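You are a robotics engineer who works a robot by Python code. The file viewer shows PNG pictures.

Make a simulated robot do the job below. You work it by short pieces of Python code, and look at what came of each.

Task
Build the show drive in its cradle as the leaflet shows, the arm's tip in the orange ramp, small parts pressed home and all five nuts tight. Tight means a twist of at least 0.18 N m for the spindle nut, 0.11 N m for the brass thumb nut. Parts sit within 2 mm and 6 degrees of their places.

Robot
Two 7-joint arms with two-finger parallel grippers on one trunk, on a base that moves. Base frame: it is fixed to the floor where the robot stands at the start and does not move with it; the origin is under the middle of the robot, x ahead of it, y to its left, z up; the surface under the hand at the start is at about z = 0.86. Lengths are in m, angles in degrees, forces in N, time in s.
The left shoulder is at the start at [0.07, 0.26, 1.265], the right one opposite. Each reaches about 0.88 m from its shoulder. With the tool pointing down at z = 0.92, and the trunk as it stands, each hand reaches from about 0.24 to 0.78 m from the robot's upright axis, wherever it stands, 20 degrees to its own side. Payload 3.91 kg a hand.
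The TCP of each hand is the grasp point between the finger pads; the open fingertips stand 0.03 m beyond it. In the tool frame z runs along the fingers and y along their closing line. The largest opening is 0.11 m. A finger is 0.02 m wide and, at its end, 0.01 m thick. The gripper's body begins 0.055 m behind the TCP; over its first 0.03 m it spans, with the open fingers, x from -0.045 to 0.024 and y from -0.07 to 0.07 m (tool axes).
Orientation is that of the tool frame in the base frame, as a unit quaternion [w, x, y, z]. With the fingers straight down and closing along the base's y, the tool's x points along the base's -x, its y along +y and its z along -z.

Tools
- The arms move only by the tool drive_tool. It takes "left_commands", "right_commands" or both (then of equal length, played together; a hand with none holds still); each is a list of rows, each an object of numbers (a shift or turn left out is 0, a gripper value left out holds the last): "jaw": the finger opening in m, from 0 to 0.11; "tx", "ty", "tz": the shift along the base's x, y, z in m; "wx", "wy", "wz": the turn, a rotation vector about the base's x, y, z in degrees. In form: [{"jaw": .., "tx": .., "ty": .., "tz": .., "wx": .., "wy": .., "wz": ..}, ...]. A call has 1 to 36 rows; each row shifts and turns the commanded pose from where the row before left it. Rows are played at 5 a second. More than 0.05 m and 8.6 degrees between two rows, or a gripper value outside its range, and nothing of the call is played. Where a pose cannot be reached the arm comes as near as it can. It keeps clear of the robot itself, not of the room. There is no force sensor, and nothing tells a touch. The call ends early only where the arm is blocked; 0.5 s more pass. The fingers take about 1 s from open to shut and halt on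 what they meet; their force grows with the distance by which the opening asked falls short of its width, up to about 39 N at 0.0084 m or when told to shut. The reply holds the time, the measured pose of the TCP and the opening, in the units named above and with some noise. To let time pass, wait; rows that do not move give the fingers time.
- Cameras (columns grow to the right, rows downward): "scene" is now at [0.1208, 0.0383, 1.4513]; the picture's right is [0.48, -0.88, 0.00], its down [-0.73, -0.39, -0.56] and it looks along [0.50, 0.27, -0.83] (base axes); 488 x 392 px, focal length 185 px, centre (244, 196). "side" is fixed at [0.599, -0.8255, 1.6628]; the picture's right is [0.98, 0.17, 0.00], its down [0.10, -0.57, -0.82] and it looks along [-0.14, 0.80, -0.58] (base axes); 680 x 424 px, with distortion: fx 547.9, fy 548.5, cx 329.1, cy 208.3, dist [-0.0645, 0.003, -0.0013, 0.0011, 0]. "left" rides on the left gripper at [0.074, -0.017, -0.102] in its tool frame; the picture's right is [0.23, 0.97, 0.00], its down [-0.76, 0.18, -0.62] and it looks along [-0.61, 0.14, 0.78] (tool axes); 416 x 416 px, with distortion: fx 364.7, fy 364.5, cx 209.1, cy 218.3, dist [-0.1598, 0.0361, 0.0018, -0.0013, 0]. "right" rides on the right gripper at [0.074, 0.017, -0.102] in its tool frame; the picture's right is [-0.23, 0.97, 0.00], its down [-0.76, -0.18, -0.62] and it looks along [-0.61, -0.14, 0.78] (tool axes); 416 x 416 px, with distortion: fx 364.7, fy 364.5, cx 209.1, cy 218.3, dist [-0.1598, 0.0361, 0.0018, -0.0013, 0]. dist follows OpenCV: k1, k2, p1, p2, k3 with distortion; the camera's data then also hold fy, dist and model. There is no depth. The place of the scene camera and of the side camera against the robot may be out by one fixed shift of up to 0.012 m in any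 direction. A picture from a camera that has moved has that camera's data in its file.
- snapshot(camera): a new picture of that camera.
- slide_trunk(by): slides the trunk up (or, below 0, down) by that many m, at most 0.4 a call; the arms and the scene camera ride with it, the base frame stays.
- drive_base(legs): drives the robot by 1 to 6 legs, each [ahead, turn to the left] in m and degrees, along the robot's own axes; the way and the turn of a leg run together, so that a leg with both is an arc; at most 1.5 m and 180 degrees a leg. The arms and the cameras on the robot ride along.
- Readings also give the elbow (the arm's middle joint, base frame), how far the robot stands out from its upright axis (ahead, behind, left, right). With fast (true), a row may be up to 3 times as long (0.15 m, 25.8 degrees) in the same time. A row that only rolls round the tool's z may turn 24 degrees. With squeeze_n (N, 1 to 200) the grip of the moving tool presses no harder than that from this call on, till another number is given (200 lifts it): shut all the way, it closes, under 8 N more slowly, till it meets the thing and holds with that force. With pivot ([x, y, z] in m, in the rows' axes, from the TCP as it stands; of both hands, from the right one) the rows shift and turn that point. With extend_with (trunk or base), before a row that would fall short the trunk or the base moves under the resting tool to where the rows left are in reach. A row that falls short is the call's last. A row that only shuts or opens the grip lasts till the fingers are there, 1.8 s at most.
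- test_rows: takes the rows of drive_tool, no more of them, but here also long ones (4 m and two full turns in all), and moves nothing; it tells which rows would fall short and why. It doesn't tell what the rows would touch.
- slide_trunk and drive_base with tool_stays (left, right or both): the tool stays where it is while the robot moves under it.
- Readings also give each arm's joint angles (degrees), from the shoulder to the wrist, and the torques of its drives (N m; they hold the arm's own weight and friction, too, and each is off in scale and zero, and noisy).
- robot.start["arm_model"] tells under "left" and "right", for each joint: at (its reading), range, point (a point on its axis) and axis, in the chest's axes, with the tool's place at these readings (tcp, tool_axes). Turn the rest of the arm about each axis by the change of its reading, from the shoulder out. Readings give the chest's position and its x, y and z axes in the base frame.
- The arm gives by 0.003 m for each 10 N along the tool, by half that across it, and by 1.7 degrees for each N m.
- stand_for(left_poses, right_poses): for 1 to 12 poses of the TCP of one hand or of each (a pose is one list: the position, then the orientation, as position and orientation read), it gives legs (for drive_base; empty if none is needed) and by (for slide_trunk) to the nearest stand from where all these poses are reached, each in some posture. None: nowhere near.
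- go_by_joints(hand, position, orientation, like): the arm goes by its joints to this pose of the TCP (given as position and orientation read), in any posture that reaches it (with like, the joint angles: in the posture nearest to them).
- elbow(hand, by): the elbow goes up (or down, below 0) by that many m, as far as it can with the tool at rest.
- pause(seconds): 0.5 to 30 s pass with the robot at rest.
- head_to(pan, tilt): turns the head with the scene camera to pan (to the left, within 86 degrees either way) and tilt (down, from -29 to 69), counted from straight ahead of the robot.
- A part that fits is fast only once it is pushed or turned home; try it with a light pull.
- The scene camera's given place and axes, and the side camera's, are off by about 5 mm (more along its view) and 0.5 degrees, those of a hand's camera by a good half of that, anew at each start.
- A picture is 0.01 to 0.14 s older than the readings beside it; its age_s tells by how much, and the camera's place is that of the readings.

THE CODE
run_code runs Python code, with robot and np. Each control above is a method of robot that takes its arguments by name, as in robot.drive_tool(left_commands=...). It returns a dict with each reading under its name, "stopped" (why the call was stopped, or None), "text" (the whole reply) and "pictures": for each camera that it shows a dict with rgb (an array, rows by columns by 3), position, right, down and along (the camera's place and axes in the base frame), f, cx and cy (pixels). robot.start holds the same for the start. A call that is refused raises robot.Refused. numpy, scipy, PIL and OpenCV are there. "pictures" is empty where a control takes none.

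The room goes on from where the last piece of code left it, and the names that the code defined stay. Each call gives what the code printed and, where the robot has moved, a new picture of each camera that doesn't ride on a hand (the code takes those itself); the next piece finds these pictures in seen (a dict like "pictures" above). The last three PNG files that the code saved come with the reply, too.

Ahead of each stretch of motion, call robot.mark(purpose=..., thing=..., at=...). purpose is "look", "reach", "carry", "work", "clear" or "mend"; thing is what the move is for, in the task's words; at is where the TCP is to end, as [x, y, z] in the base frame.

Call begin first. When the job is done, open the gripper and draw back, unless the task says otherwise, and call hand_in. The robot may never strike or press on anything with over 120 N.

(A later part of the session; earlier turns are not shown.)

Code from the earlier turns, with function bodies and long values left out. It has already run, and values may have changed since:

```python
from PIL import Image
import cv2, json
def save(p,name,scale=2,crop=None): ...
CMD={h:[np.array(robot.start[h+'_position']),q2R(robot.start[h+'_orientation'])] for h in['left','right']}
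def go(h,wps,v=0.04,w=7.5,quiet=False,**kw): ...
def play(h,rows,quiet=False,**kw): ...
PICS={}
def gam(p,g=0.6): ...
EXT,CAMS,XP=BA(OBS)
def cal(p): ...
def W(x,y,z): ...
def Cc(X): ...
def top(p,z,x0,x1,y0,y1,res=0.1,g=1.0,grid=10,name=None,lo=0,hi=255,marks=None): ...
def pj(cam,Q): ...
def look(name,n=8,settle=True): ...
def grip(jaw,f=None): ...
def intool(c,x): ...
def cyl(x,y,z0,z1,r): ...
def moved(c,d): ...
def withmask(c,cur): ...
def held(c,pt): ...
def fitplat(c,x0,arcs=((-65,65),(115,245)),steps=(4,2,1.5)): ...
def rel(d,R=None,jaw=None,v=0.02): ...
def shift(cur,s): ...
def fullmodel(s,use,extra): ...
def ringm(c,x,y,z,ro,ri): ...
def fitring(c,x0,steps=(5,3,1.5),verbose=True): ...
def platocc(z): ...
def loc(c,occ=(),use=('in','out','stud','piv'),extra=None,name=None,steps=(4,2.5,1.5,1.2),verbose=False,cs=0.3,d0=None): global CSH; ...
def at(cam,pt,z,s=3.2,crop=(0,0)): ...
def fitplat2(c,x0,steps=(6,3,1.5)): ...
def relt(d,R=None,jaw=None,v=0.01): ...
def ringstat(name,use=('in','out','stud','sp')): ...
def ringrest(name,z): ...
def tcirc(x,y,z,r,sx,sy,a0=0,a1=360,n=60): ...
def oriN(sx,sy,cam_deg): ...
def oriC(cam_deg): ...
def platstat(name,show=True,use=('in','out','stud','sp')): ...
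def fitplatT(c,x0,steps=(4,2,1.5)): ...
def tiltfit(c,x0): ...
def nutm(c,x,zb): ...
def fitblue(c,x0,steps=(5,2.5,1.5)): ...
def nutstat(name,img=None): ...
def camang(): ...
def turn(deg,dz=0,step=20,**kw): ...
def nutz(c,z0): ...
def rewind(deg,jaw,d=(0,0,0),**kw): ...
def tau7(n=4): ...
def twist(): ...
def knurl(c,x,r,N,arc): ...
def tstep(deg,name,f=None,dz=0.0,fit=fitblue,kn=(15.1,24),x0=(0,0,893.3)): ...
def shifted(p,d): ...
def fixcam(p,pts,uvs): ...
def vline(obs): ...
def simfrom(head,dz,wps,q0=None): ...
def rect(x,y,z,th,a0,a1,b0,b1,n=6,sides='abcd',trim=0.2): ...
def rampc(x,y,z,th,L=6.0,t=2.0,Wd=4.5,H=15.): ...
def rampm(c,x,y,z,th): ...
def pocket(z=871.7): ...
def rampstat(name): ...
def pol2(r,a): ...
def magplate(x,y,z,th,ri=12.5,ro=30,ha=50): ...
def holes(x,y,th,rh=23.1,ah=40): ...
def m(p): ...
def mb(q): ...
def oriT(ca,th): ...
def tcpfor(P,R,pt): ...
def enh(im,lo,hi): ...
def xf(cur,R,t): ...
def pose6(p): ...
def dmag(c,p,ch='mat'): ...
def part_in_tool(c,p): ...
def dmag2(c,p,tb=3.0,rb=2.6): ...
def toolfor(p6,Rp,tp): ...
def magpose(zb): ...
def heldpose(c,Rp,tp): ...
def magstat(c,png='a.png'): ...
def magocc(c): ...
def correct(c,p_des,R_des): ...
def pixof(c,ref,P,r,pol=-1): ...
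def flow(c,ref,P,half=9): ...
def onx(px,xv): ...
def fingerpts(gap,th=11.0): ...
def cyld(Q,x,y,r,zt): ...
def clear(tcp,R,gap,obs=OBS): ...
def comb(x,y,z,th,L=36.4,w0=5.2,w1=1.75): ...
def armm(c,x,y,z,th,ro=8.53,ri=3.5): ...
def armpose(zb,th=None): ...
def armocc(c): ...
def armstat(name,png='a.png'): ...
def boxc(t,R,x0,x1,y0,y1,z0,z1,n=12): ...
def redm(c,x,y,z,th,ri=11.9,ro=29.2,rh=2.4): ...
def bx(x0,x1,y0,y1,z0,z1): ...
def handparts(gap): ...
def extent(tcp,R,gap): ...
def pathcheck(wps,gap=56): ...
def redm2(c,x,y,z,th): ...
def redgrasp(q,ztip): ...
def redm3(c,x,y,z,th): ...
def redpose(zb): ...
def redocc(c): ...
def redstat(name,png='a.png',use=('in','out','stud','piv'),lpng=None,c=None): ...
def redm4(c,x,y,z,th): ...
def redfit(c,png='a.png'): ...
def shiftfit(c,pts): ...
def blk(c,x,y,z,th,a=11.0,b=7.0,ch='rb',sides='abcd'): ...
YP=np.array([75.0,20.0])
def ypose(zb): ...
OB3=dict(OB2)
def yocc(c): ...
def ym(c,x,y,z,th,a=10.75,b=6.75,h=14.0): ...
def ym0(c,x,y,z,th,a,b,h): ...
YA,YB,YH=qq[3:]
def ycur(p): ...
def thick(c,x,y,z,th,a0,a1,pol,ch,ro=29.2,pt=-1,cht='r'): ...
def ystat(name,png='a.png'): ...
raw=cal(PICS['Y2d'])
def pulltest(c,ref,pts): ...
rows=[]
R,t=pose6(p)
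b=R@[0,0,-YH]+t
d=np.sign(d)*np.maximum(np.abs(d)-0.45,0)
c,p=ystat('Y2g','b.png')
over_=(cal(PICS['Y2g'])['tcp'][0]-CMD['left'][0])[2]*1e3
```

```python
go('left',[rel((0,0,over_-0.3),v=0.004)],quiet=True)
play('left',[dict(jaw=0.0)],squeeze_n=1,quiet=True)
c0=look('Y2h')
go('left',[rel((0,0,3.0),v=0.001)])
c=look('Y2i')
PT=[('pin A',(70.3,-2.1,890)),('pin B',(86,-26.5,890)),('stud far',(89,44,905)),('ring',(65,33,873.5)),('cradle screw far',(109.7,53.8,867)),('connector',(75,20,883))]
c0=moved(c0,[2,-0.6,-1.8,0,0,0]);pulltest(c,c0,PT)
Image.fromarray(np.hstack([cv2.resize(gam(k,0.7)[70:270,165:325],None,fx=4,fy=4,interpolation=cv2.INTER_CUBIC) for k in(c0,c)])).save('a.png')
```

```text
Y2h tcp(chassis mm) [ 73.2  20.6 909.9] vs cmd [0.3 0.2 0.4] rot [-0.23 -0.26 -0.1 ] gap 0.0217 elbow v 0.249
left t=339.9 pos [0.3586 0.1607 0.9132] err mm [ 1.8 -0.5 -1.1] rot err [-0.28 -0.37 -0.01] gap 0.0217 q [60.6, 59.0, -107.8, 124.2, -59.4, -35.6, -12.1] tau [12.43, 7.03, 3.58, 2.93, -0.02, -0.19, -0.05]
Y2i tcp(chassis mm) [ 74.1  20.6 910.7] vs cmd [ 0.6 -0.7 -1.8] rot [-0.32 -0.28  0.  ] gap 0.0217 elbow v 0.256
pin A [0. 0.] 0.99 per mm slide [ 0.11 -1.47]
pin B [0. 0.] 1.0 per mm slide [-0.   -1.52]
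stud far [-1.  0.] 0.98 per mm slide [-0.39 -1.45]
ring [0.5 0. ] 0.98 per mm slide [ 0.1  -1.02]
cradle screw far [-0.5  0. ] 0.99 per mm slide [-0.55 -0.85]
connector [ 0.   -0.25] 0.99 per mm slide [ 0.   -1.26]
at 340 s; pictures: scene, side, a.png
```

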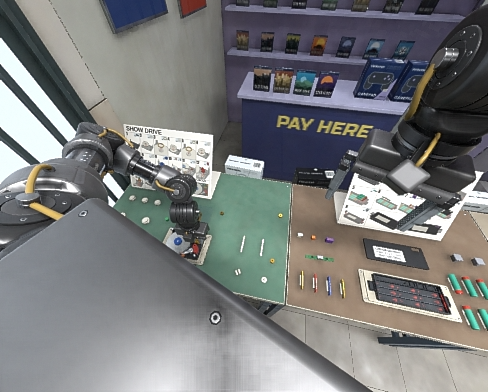

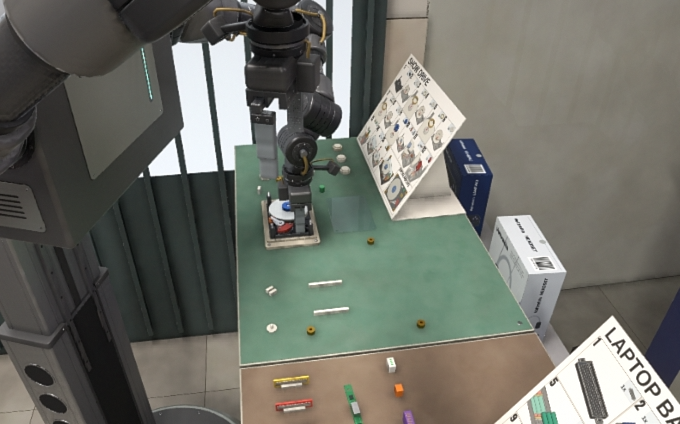

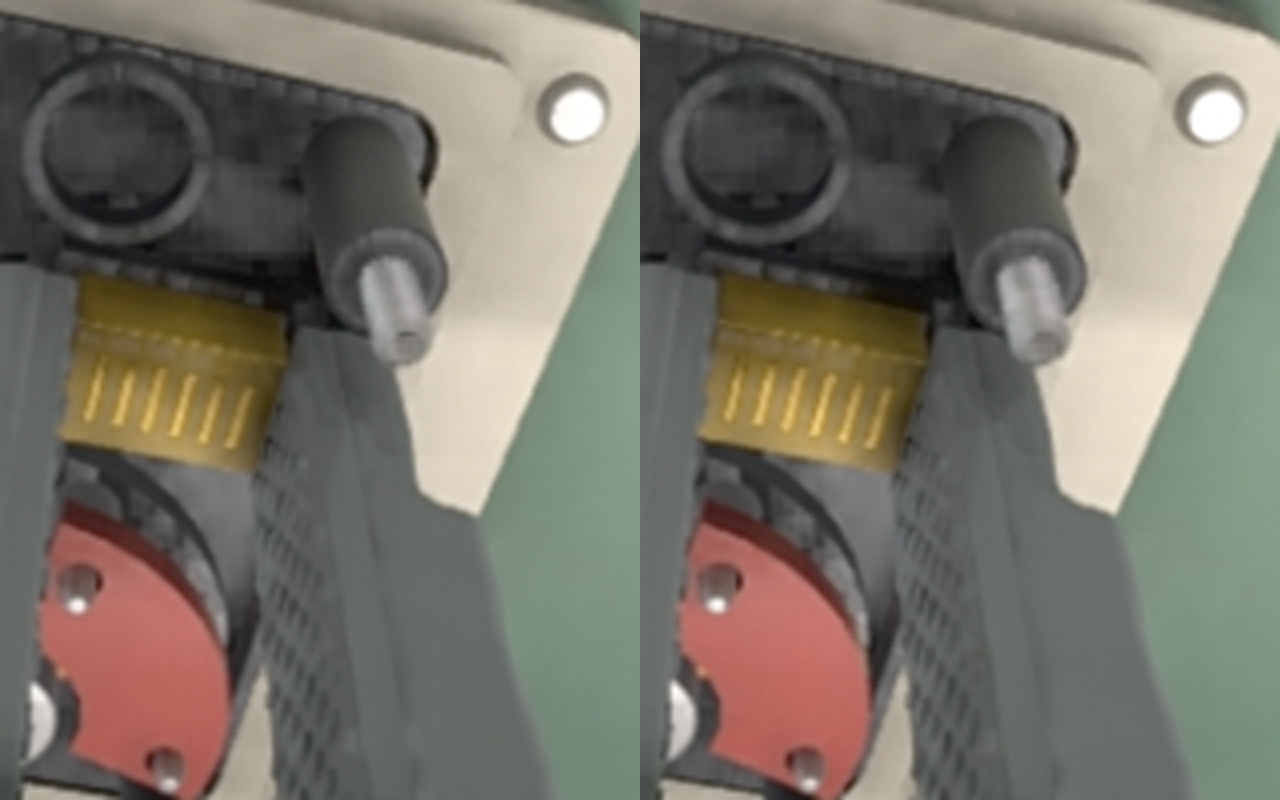

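```python
go('left',[rel((0,0,1.6),v=0.001)])
c=look('Y2j');pulltest(c,c0,PT)
Image.fromarray(np.hstack([cv2.resize(gam(k,0.7)[70:270,165:325],None,fx=4,fy=4,interpolation=cv2.INTER_CUBIC) for k in(c0,c)])).save('a.png')
```

```text
left t=341.0 pos [0.3585 0.1621 0.9133] err mm [ 1.7  0.9 -2.6] rot err [-0.3  -0.26 -0.01] gap 0.0217 q [60.8, 59.1, -107.8, 124.4, -59.6, -35.5, -11.9] tau [13.34, 7.84, 3.77, 3.28, -0.05, -0.15, -0.07]
Y2j tcp(chassis mm) [ 73.3  20.7 911.8] vs cmd [ 0.4  0.1 -2.2] rot [-0.35 -0.23 -0.02] gap 0.0217 elbow v 0.251
pin A [-0.25 -0.5 ] 0.99 per mm slide [ 0.11 -1.47]
pin B [0. 0.] 0.99 per mm slide [-0.   -1.52]
stud far [-2.    0.25] 0.93 per mm slide [-0.39 -1.45]
ring [1. 0.] 0.98 per mm slide [ 0.1  -1.02]
cradle screw far [-1.25 -0.75] 0.99 per mm slide [-0.55 -0.85]
connector [ 0.  -0.5] 0.97 per mm slide [ 0.   -1.26]
at 342 s; pictures: scene, side, a.png
```

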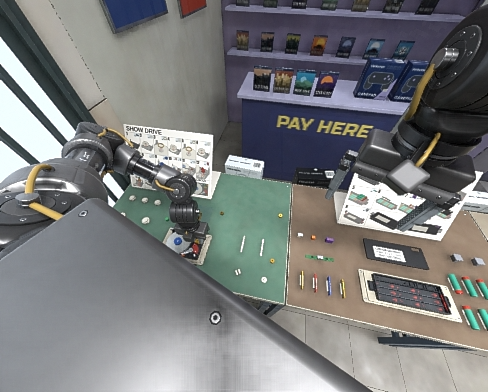

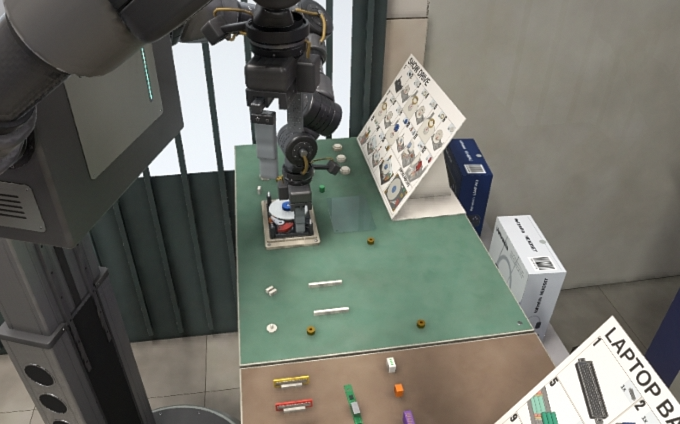

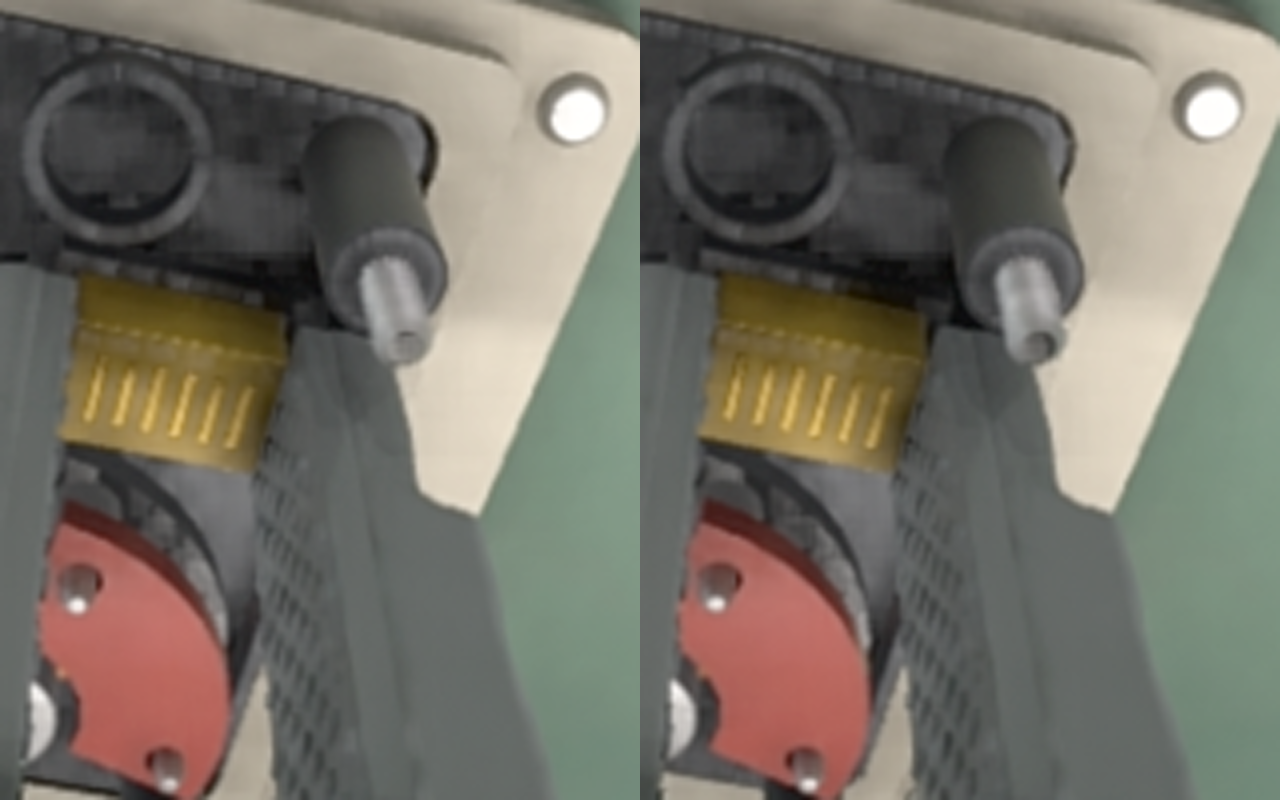

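```python
print('two presses, picture shift',[np.array(flow(CAMS['Y2g'],CAMS['Y2d'],Q,7)[0]) for nm,Q in PT])
go('left',[rel((0,0,-4.6),v=0.0025)],quiet=True)
robot.mark(purpose="clear",thing="yellow connector",at=list(map(float,W(74,18,943))))
grip(0.0255,200)
pr,Rr=CAMS['U2e']['cmd'];pr=pr+[0,0,0.0]
print(Cc(pr)[0])
hv=pr.copy();hv[2]=W(0,0,943)[2]
go('left',[rel((0,0,20),v=0.01),rel((0,-4,34),v=0.015)],quiet=True)
robot.mark(purpose="reach",thing="red upper magnet",at=list(map(float,W(80.6,-12,914.5))))
go('left',[(hv,Rr,0.049,0.01)],w=8.4)
c=look('U3a');c=loc(c,[cyl(0,0,873,885.4,47.5)],cs=0.5,name='a.png');CAMS['U3a']=c;q=redfit(c,'b.png')
tg=W(80.9,-11.7,914.5);Rg=oriC(44.0);print(clear(tg,Rg,48,OB3))
cs_=dict(c);cs_['tcp']=(tg,Rg)
for s in(1,-1): cn=q[:2]+pol2(29.2,q[3]+s*50.2);print('corner top',intool(cs_,[*cn,q[2]]))
```

```text
two presses, picture shift [array([-0.25,  0.25]), array([0.  , 0.25]), array([-0.75, -0.25]), array([-0.5,  0. ]), array([ 0.25, -0.25]), array([0., 0.])]
left t=343.2 pos [0.3589 0.162  0.9111] err mm [ 2.1  0.8 -0.2] rot err [-0.19 -0.24 -0.01] gap 0.0257 q [60.5, 58.9, -107.7, 123.9, -59.3, -35.5, -12.3] tau [11.69, 7.21, 3.23, 2.93, 0.12, -0.07, -0.07]
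[ 79.00466336 -11.49368436 907.97469069]
left t=345.9 pos [0.3294 0.1451 0.9423] err mm [ 0.9 -0.6 -2.5] rot err [-0.46 -0.08 -0.06] gap 0.0487 q [63.1, 57.7, -109.1, 134.1, -67.1, -38.8, -45.1] tau [11.11, 6.04, 2.72, 2.86, 0.21, -0.12, -0.03]
U3a tcp(chassis mm) [ 79.9 -10.9 940.9] vs cmd [ 0.9 -0.6 -2.1] rot [-0.43 -0.   -0.14] gap 0.0487 elbow v 0.242
  located tcp [ 80.73 -12.95 941.35] tilt/yaw [  0.13   0.13 133.66] d [ 0.88 -2.08  0.46  0.04 -0.02 -0.1 ] cradle [ 0.53 -0.61 -0.12]
a.png crop (0, 0, 416, 300) scale 3
fit [ 62.35 -23.37 887.26  30.83   0.86   0.38] sd [0.11 0.14 0.25 0.3  0.46 0.61] n [16, 12, 10, 10, 8, 8] med px [0.19, 0.15, 0.08, 0.01, 0.3, 0.31]
top z at holes [887.53, 887.06]
b.png crop (135, 94, 267, 193) scale 7.576
{'platter': 1.6, 'pinA': 7.8, 'pinB': 7.8, 'bossA': 6.5, 'bossB': 6.5, 'post': 1.4, 'stud': 4.1, 'post2': 29.3, 'stud2': 32.0, 'ramp': 38.5, 'hub': 14.8, 'redA': 1.2}
corner top [  1.86 -22.08  27.24]
corner top [-8.36 21.61 27.24]
at 346 s; pictures: scene, side, a.png, b.png
```

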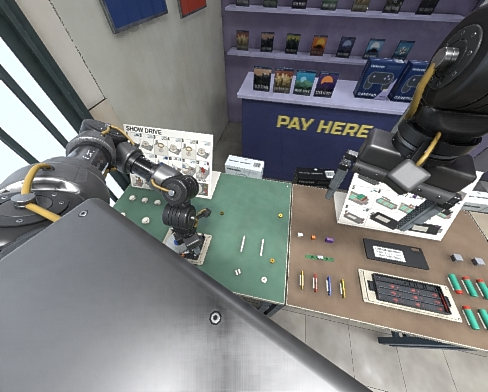

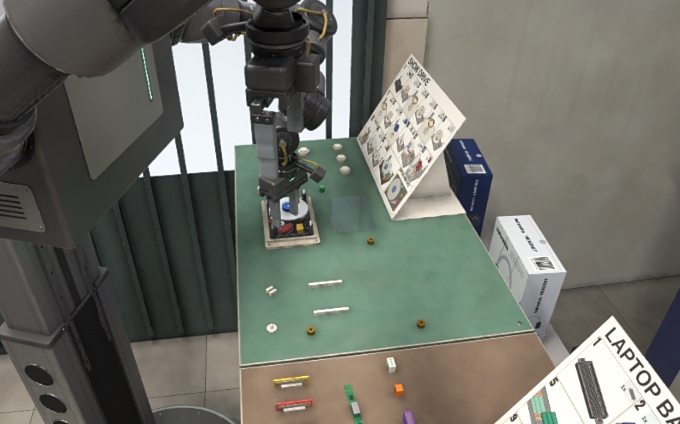

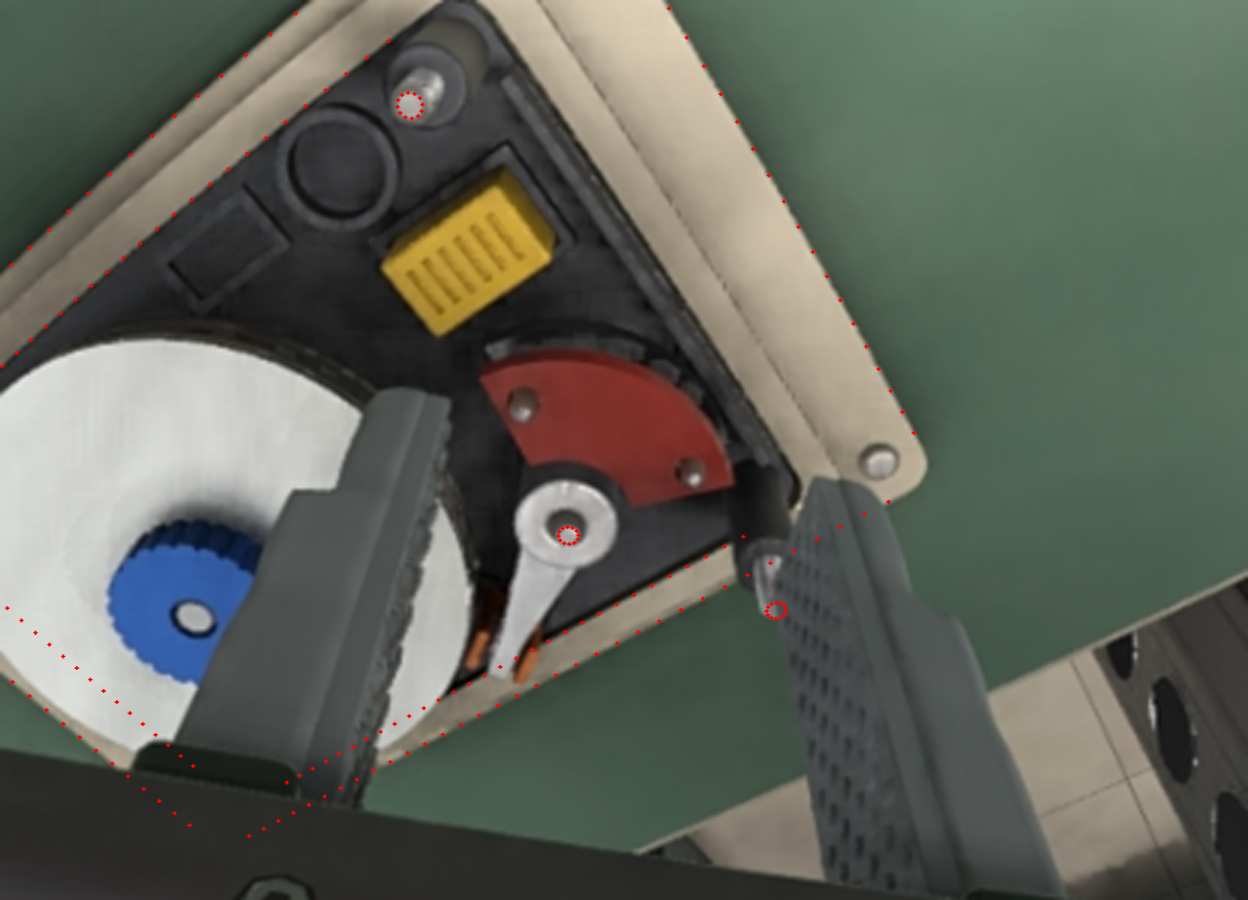

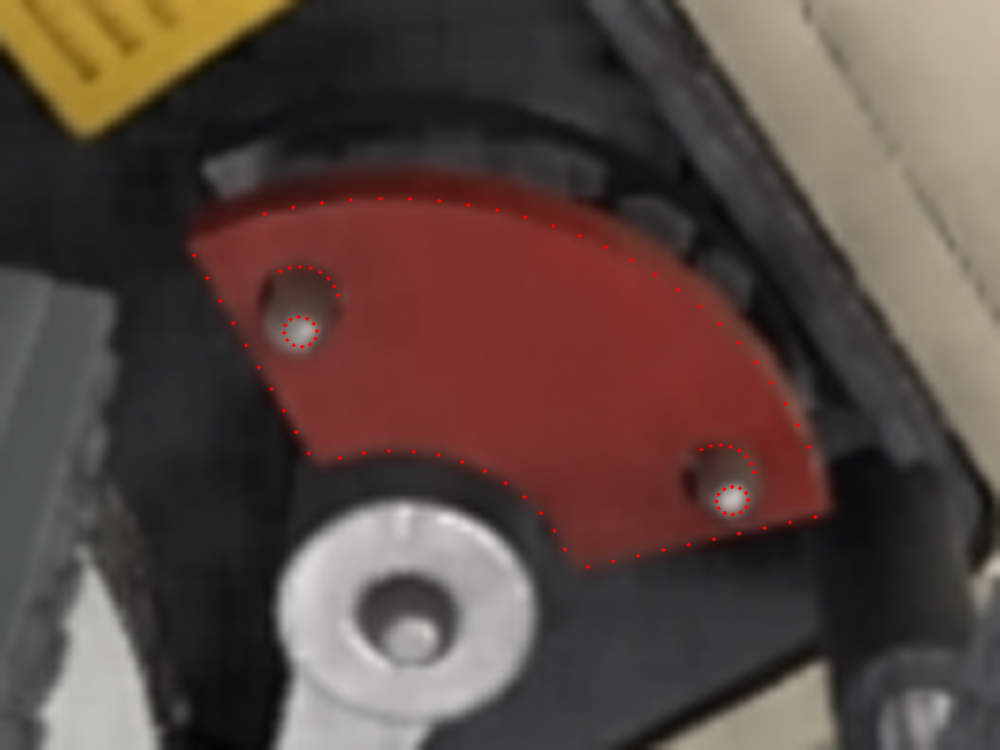

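```python
import inspect
import os,glob
print(sorted(glob.glob('*.png'))[:200])
c=CAMS['U3a']
print(type(c), c.keys() if hasattr(c,'keys') else dir(c))
save(c,'a.png',2)
top(c,873,20,110,-50,60,res=0.12,name='b.png')
```

```text
['a.png', 'b.png', 'c.png', 'l.png', 'la.png', 'leaf.png', 'leaf2.png', 'leafA.png', 'leafB.png', 'o1.png', 'o2.png', 'r.png', 's.png', 'sc.png', 'side.png']
<class 'dict'> dict_keys(['position', 'right', 'down', 'along', 'f', 'cx', 'cy', 'fy', 'dist', 'model', 'age_s', 'rgb', 'cam', 'cmd', 'meas', 'gap', 'tcp', 'mask', 'mask2', 'd'])
at 346 s; pictures: a.png, b.png
```

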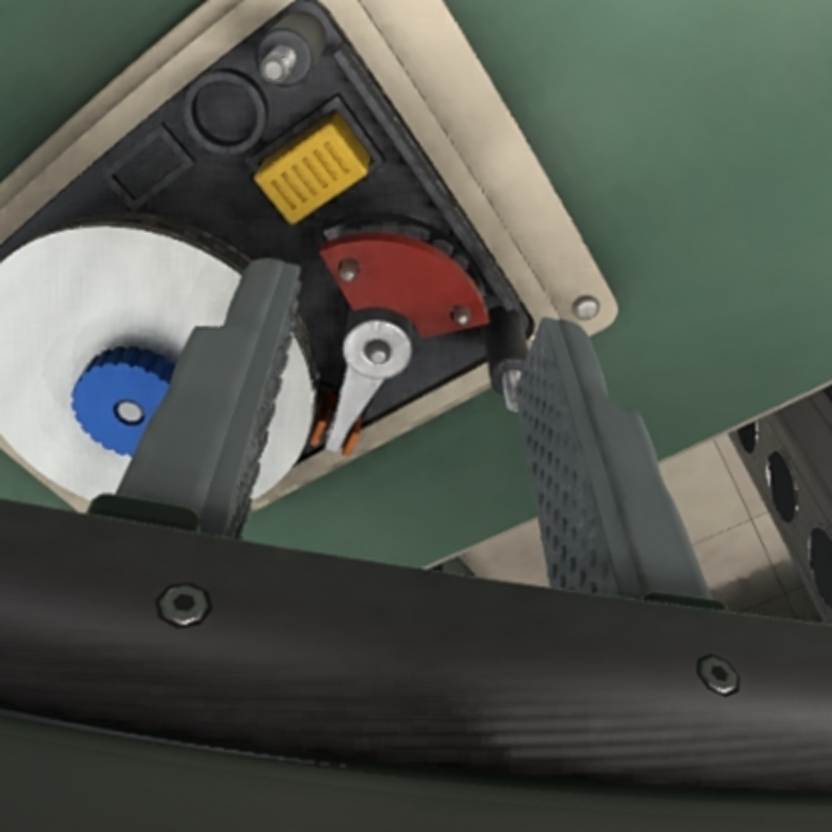

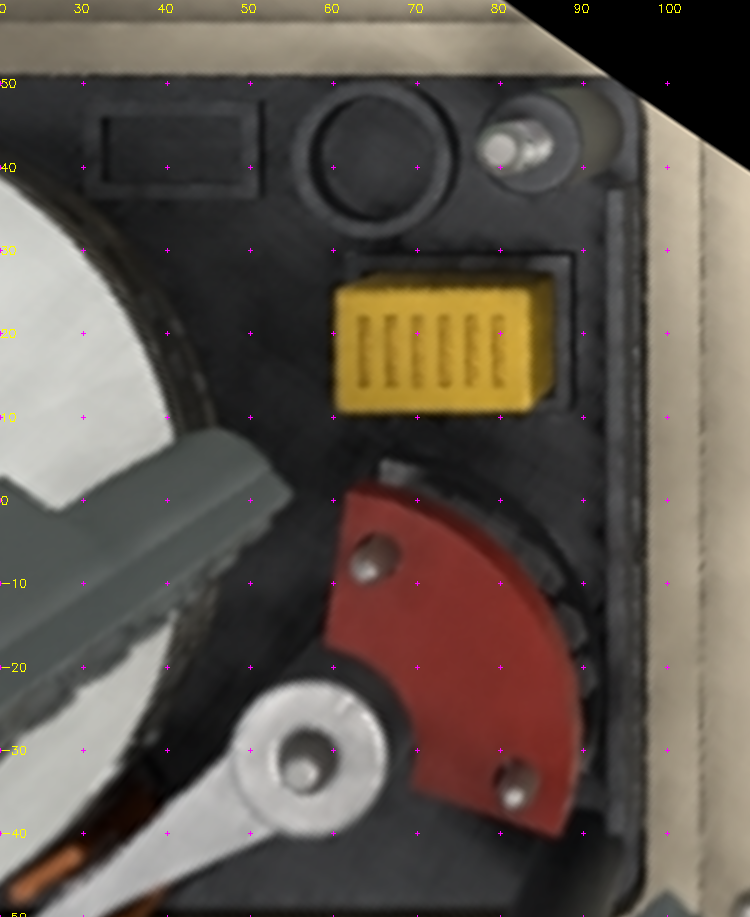

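View /tmp/leafA.png

```text
The path /tmp/leafA.png does not exist. Please provide a valid path.
```

```python
from PIL import Image
print(os.getcwd())
for n in ['leaf.png','leaf2.png','leafA.png','leafB.png']:
    print(n,Image.open(n).size)
Image.open('leafA.png').save('a.png'); Image.open('leafB.png').save('b.png'); Image.open('leaf2.png').save('c.png')
```

```text
/workdir/runs/start0
leaf.png (1050, 1100)
leaf2.png (1200, 850)
leafA.png (1305, 1218)
leafB.png (1305, 1305)
at 346 s; pictures: a.png, b.png, c.png
```

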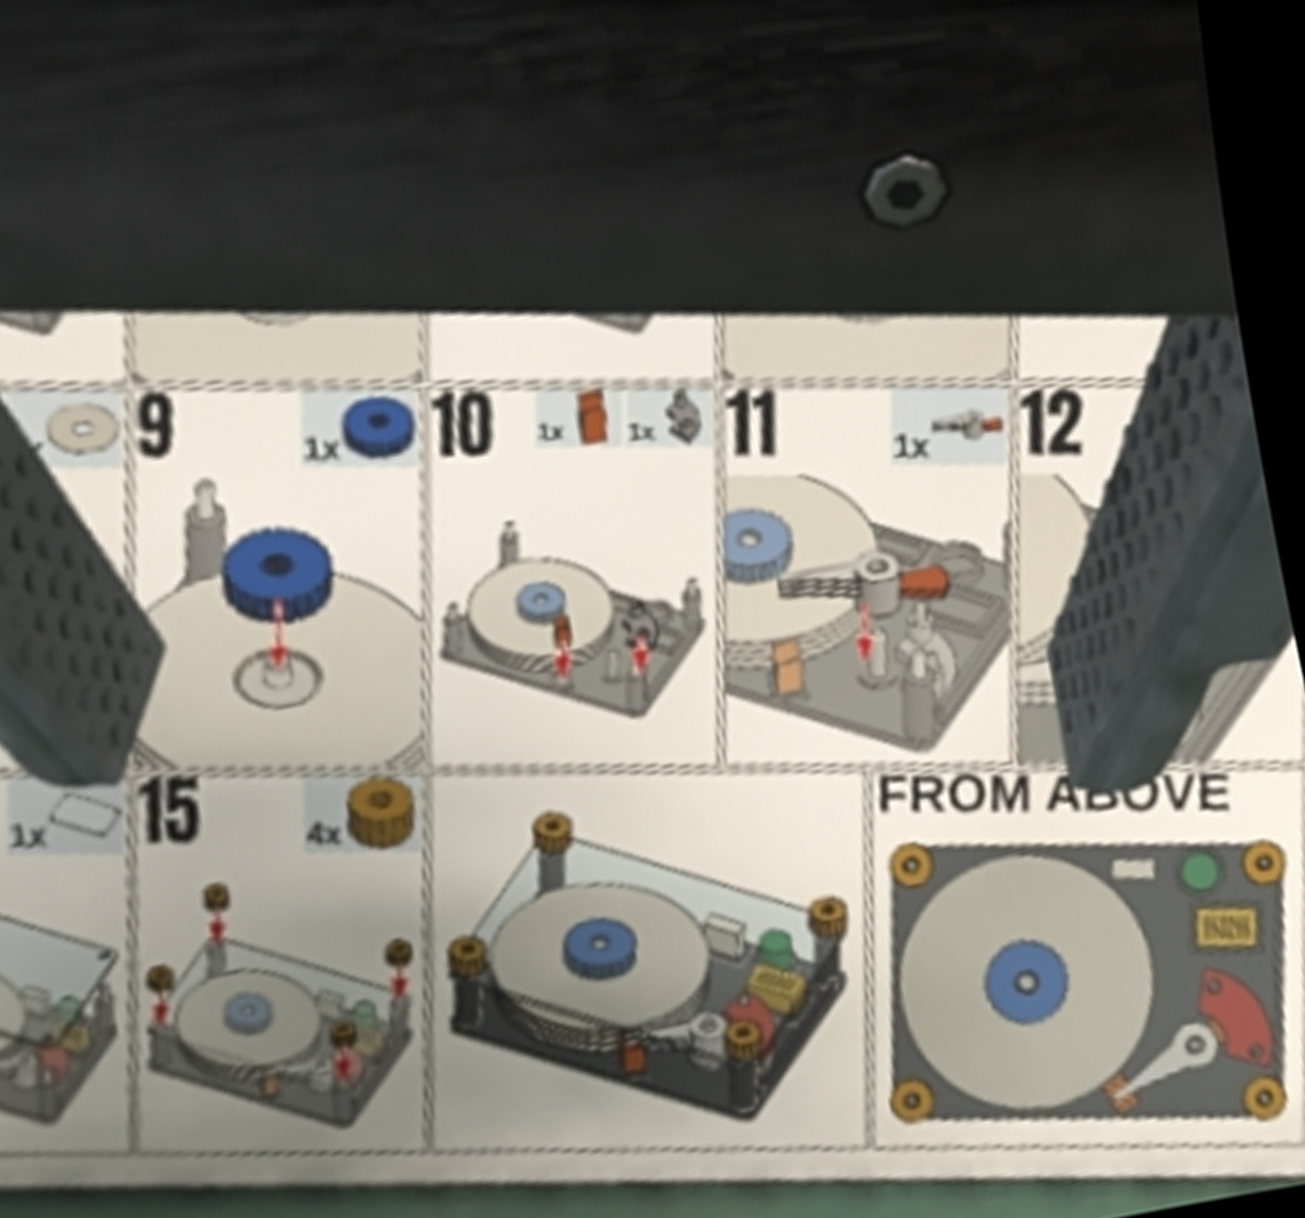

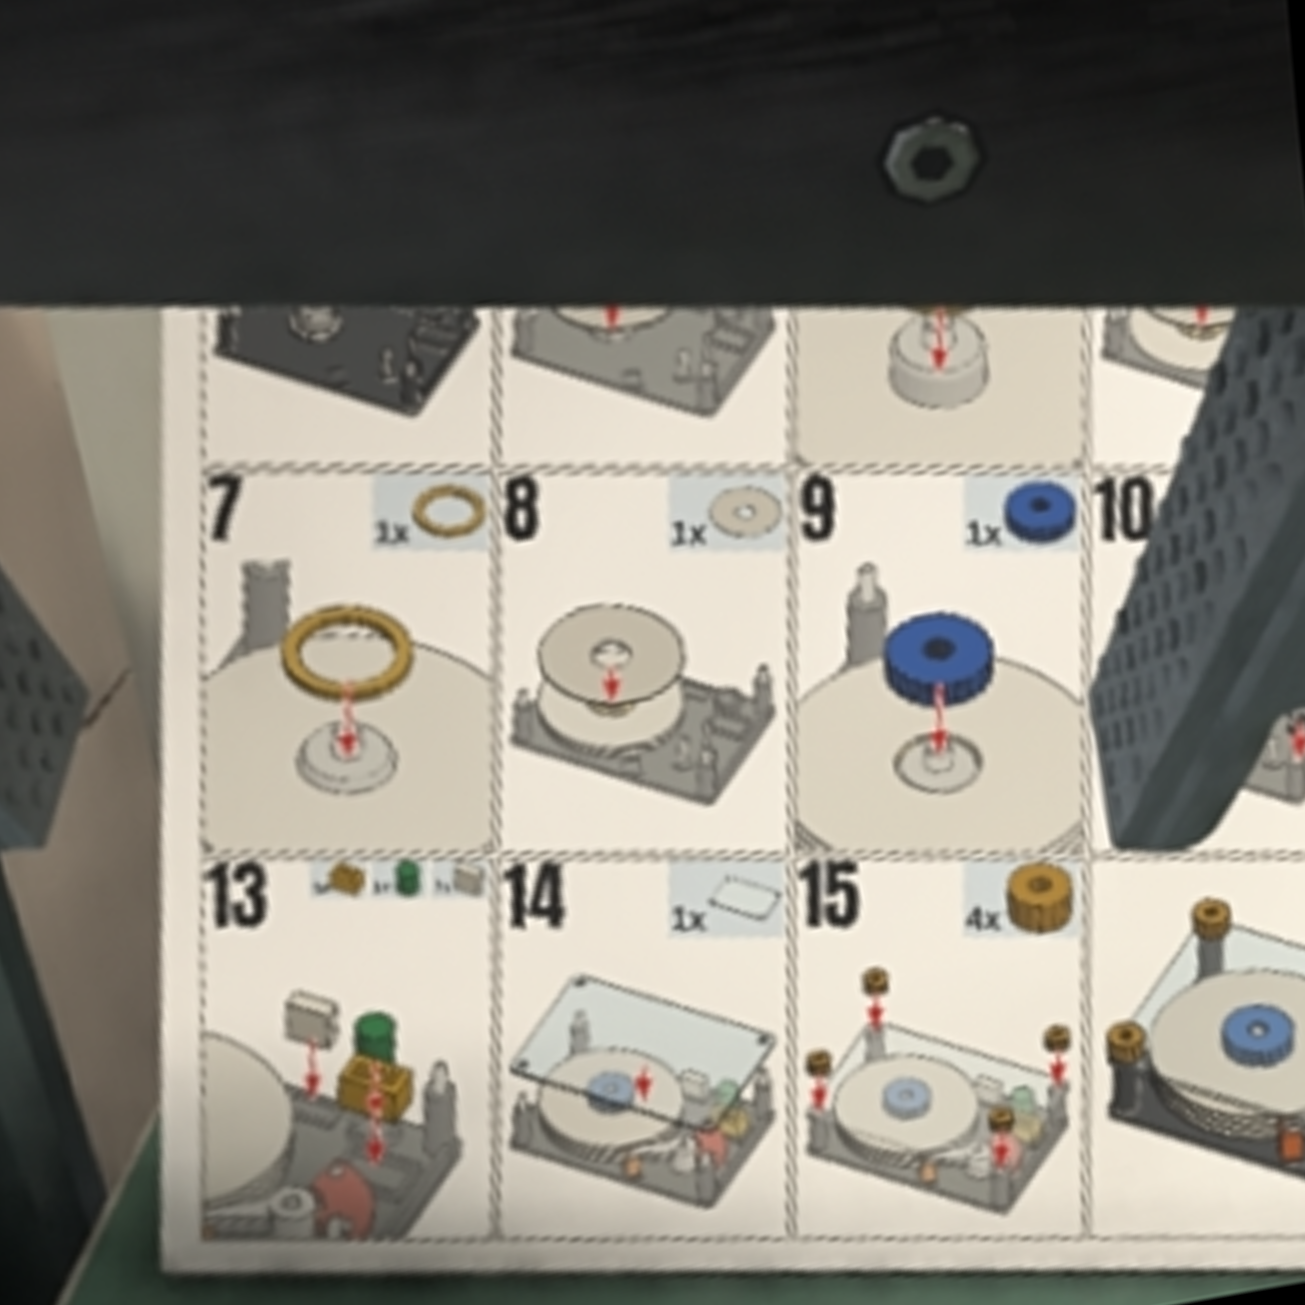

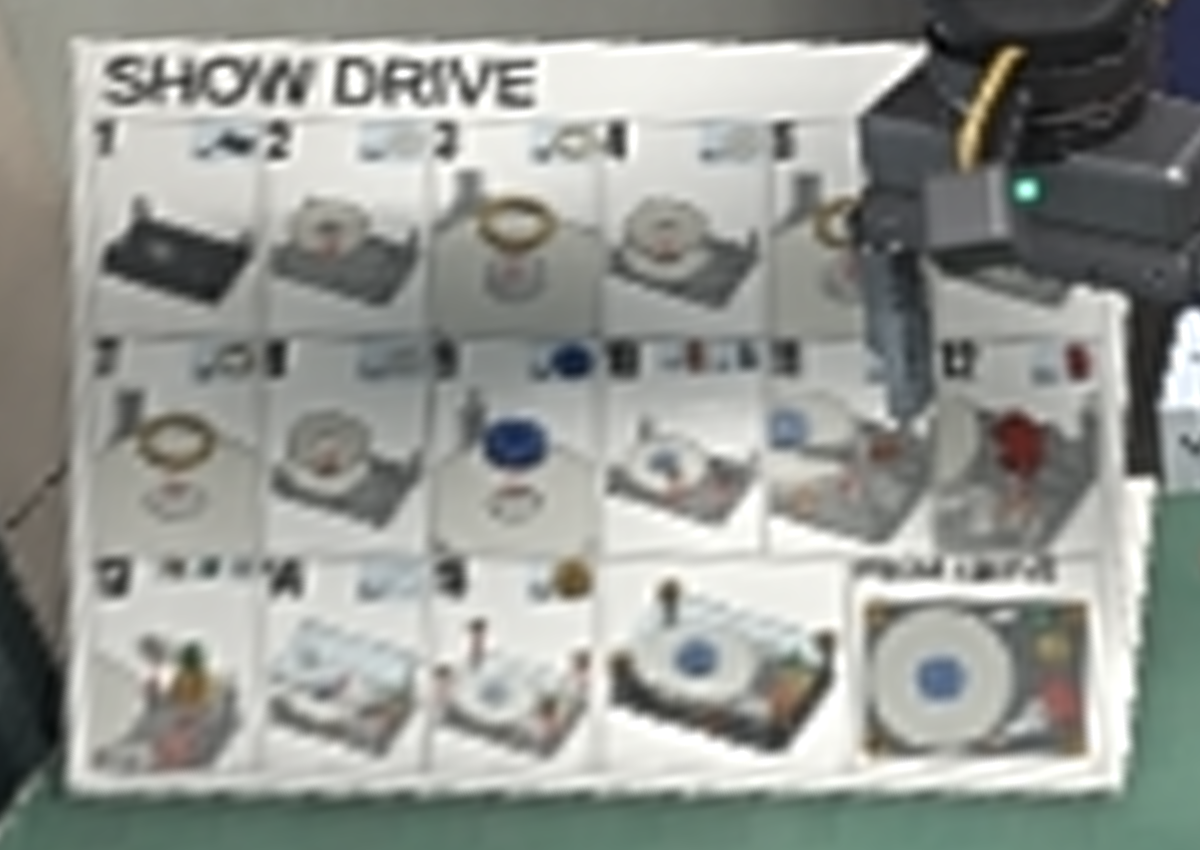

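```python
tg=W(80.9,-11.7,914.5); Rg=oriC(44)
pc=correct(c,tg,Rg)
print(type(pc), pc if not isinstance(pc,tuple) else pc[0])
p_,R_=pc
print('delta cmd mm',(p_-CMD['left'][0])*1000, 'in chassis', Cc(p_)-Cc(CMD['left'][0]))
print(clear(np.array([80.9,-11.7,914.5]),Rg,48.7,OB3))
```

```text
<class 'tuple'> [0.32976648 0.14593798 0.91795134]
delta cmd mm [  1.23628719   0.23736495 -26.84866004] in chassis [[  0.16718088   1.24771739 -26.84866004]]
{'platter': 917201.4, 'pinA': 917197.1, 'pinB': 917198.4, 'bossA': 917206.8, 'bossB': 917208.1, 'post': 917193.6, 'stud': 917182.1, 'post2': 917186.7, 'stud2': 917175.1, 'ramp': 917208.1, 'hub': 917202.2, 'redA': 917201.0}
at 346 s; pictures: none, as the robot has not moved
```

```python
print(clear(tg,Rg,48.7,OB3))
robot.mark(purpose='reach',thing='red upper magnet',at=[float(v) for v in tg])
p0=CMD['left'][0].copy()
pm=p_.copy(); pm[2]=p0[2]-0.008
r=go('left',[(pm,R_,None,0.03),(p_,R_,None,0.025)])
c=look('U3b')
loc(c,[cyl(0,0,873,885.4,47.5)],cs=0.5,name='a.png')
```

```text
{'platter': 1.4, 'pinA': 8.2, 'pinB': 8.2, 'bossA': 6.8, 'bossB': 6.8, 'post': 1.5, 'stud': 4.2, 'post2': 29.3, 'stud2': 32.0, 'ramp': 38.6, 'hub': 15.1, 'redA': 1.6}
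left t=347.3 pos [0.3311 0.1452 0.9169] err mm [ 1.3 -0.7 -1.1] rot err [-0.59  0.14  0.08] gap 0.0487 q [60.9, 57.1, -110.7, 129.8, -61.8, -40.0, -50.2] tau [11.36, 7.14, 3.02, 3.09, 0.15, -0.14, -0.05]
U3b tcp(chassis mm) [ 79.7  -9.5 915.7] vs cmd [ 0.9 -0.3 -0.4] rot [-0.53  0.13  0.05] gap 0.0487 elbow v 0.242
  located tcp [ 80.3  -12.18 915.78] tilt/yaw [  0.18  -0.   134.24] d [ 0.58 -2.66  0.04  0.02 -0.03 -0.05] cradle [ 0.51 -0.72 -0.04]
a.png crop (0, 0, 416, 300) scale 3
at 348 s; pictures: scene, side, a.png
```

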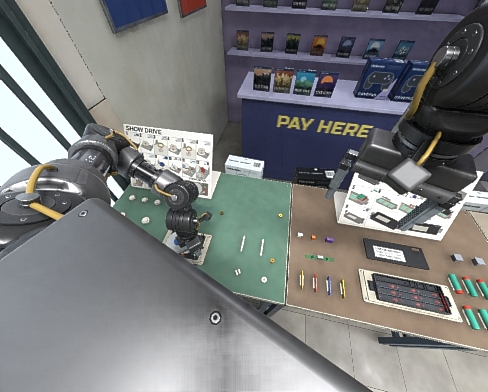

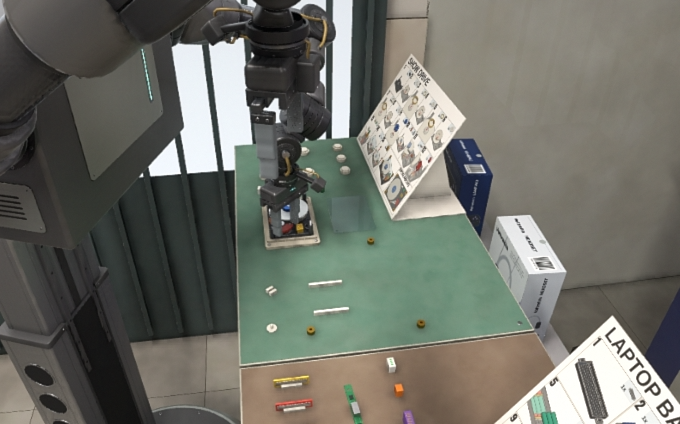

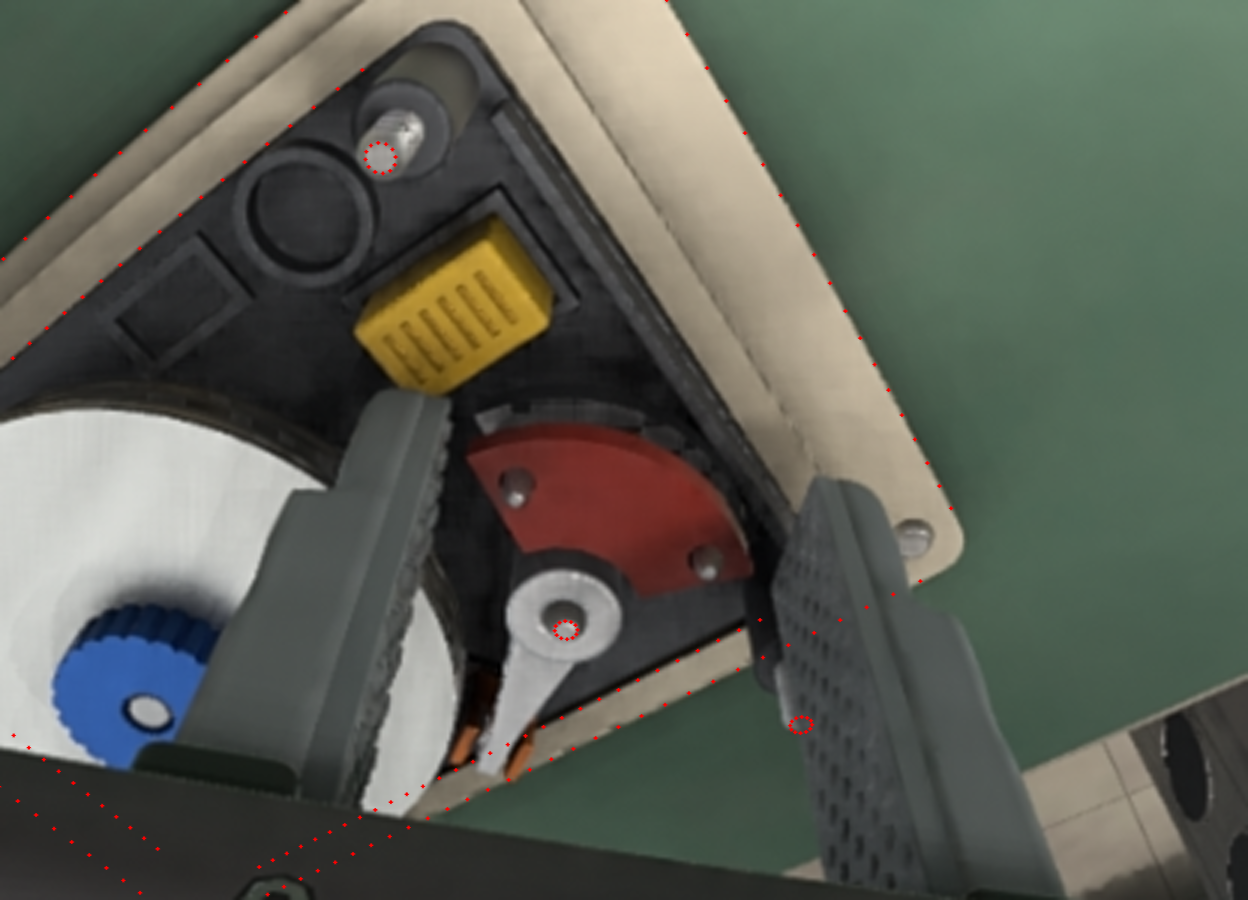

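```python
rel((0.2,0.2,-1.2),v=0.01)
grip(0.0,1)
c=look('U3c'); ref=c
loc(c,[cyl(0,0,873,885.4,47.5)],cs=0.5,name='a.png')
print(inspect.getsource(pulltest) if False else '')
```

```text
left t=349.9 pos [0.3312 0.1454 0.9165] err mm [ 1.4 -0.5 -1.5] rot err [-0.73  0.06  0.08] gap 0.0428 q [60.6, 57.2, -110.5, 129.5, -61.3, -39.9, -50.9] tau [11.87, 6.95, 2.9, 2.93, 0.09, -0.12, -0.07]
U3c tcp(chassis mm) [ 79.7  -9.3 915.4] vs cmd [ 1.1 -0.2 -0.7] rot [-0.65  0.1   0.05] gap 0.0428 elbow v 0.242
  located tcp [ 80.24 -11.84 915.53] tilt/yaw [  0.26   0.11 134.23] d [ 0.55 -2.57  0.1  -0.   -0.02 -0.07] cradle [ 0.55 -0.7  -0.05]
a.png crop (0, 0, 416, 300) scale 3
at 350 s; pictures: scene, side, a.png
```

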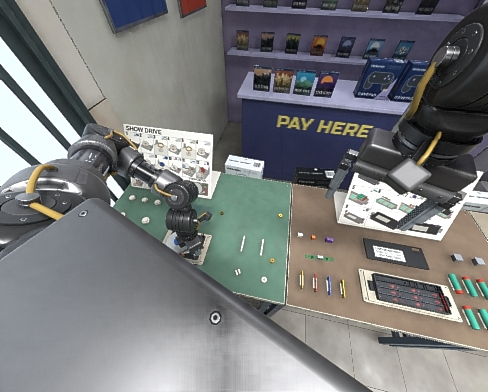

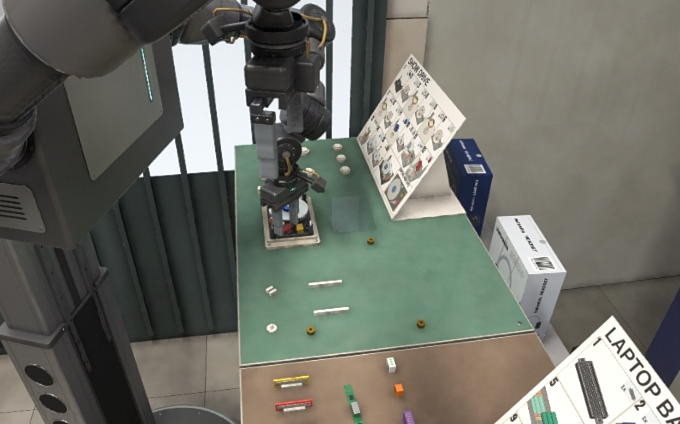

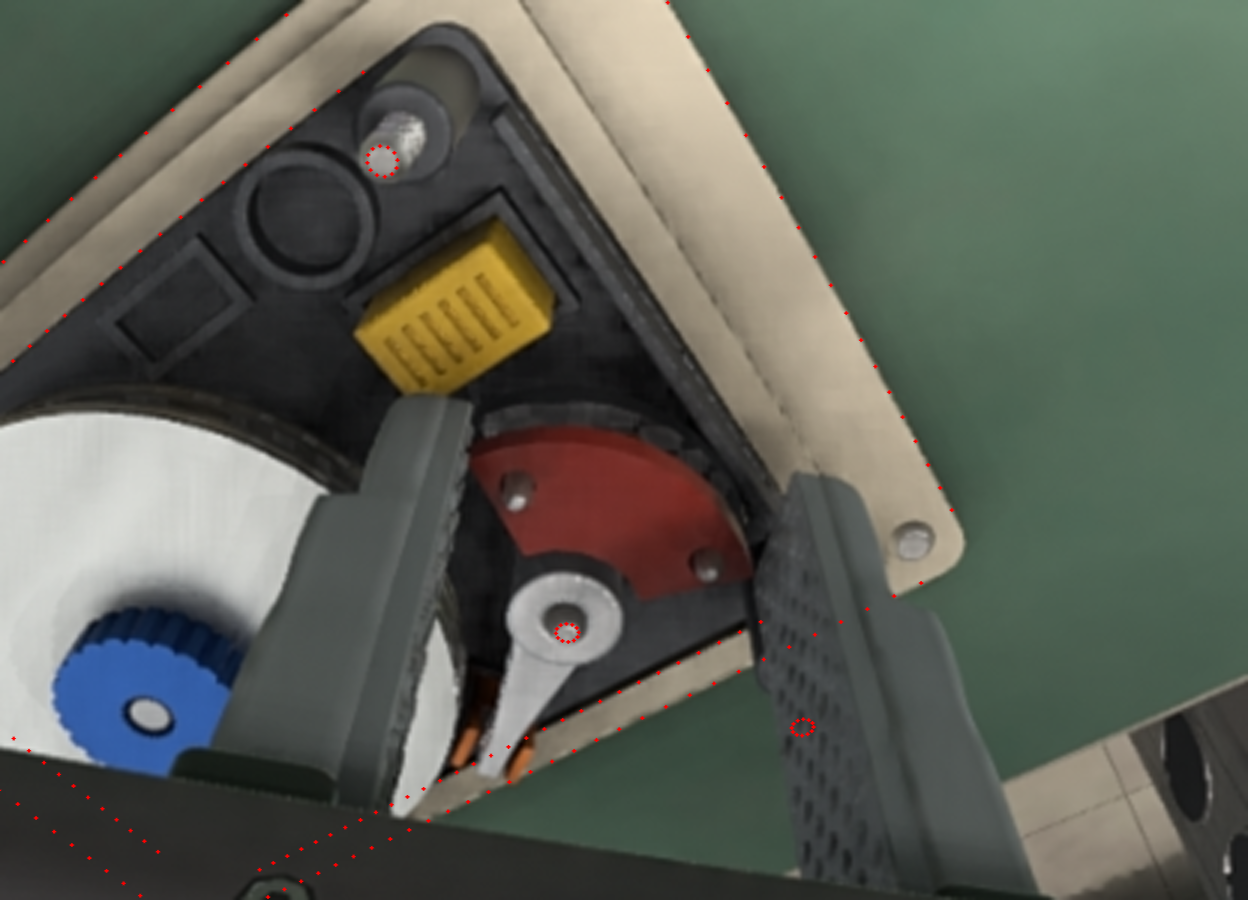

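```python
robot.mark(purpose='work',thing='red upper magnet (light pull check)',at=[float(v) for v in W(80.3,-11.8,917.5)])
rel((0,0,2.4),v=0.01)
c=look('U3d')
loc(c,[cyl(0,0,873,885.4,47.5)],cs=0.5,name='a.png')
pts=[('redA',np.array([67.2,2.0,887.5])),('redB',np.array([91,-32,887.5])),('redin',np.array([74.5,-28,887.5])),('pinA',np.array([70.3,-2.1,891.2])),('pinB',np.array([86.05,-26.55,891.2])),('conn',np.array([86,27,883.5])),('stud',np.array([89,44,908.8])),('piv',np.array([63.1,-23.95,889])),('nut',np.array([0,0,893.])),]
try:
    pulltest(c,ref,pts)
except Exception as e:
    print('err',e)
```

```text
U3d tcp(chassis mm) [ 79.7  -9.3 915.4] vs cmd [ 1.1 -0.2 -0.7] rot [-0.65  0.1   0.05] gap 0.0428 elbow v 0.242
  located tcp [ 80.23 -11.84 915.53] tilt/yaw [  0.26   0.12 134.22] d [ 0.54 -2.57  0.1  -0.   -0.03 -0.08] cradle [ 0.53 -0.69 -0.05]
a.png crop (0, 0, 416, 300) scale 3
redA [0. 0.] 1.0 per mm slide [ 0.21 -1.21]
redB [0. 0.] 1.0 per mm slide [-0.25 -1.29]
redin [0. 0.] 0.99 per mm slide [-0.07 -1.32]
pinA [0. 0.] 1.0 per mm slide [ 0.15 -1.27]
pinB [0. 0.] 1.0 per mm slide [-0.18 -1.34]
conn [0. 0.] 1.0 per mm slide [ 0.23 -0.84]
stud [0. 0.] 1.0 per mm slide [ 0.56 -0.86]
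piv [0. 0.] 1.0 per mm slide [ 0.06 -1.35]
nut [0. 0.] 1.0 per mm slide [ 0.66 -1.41]
at 351 s; pictures: scene, side, a.png
```

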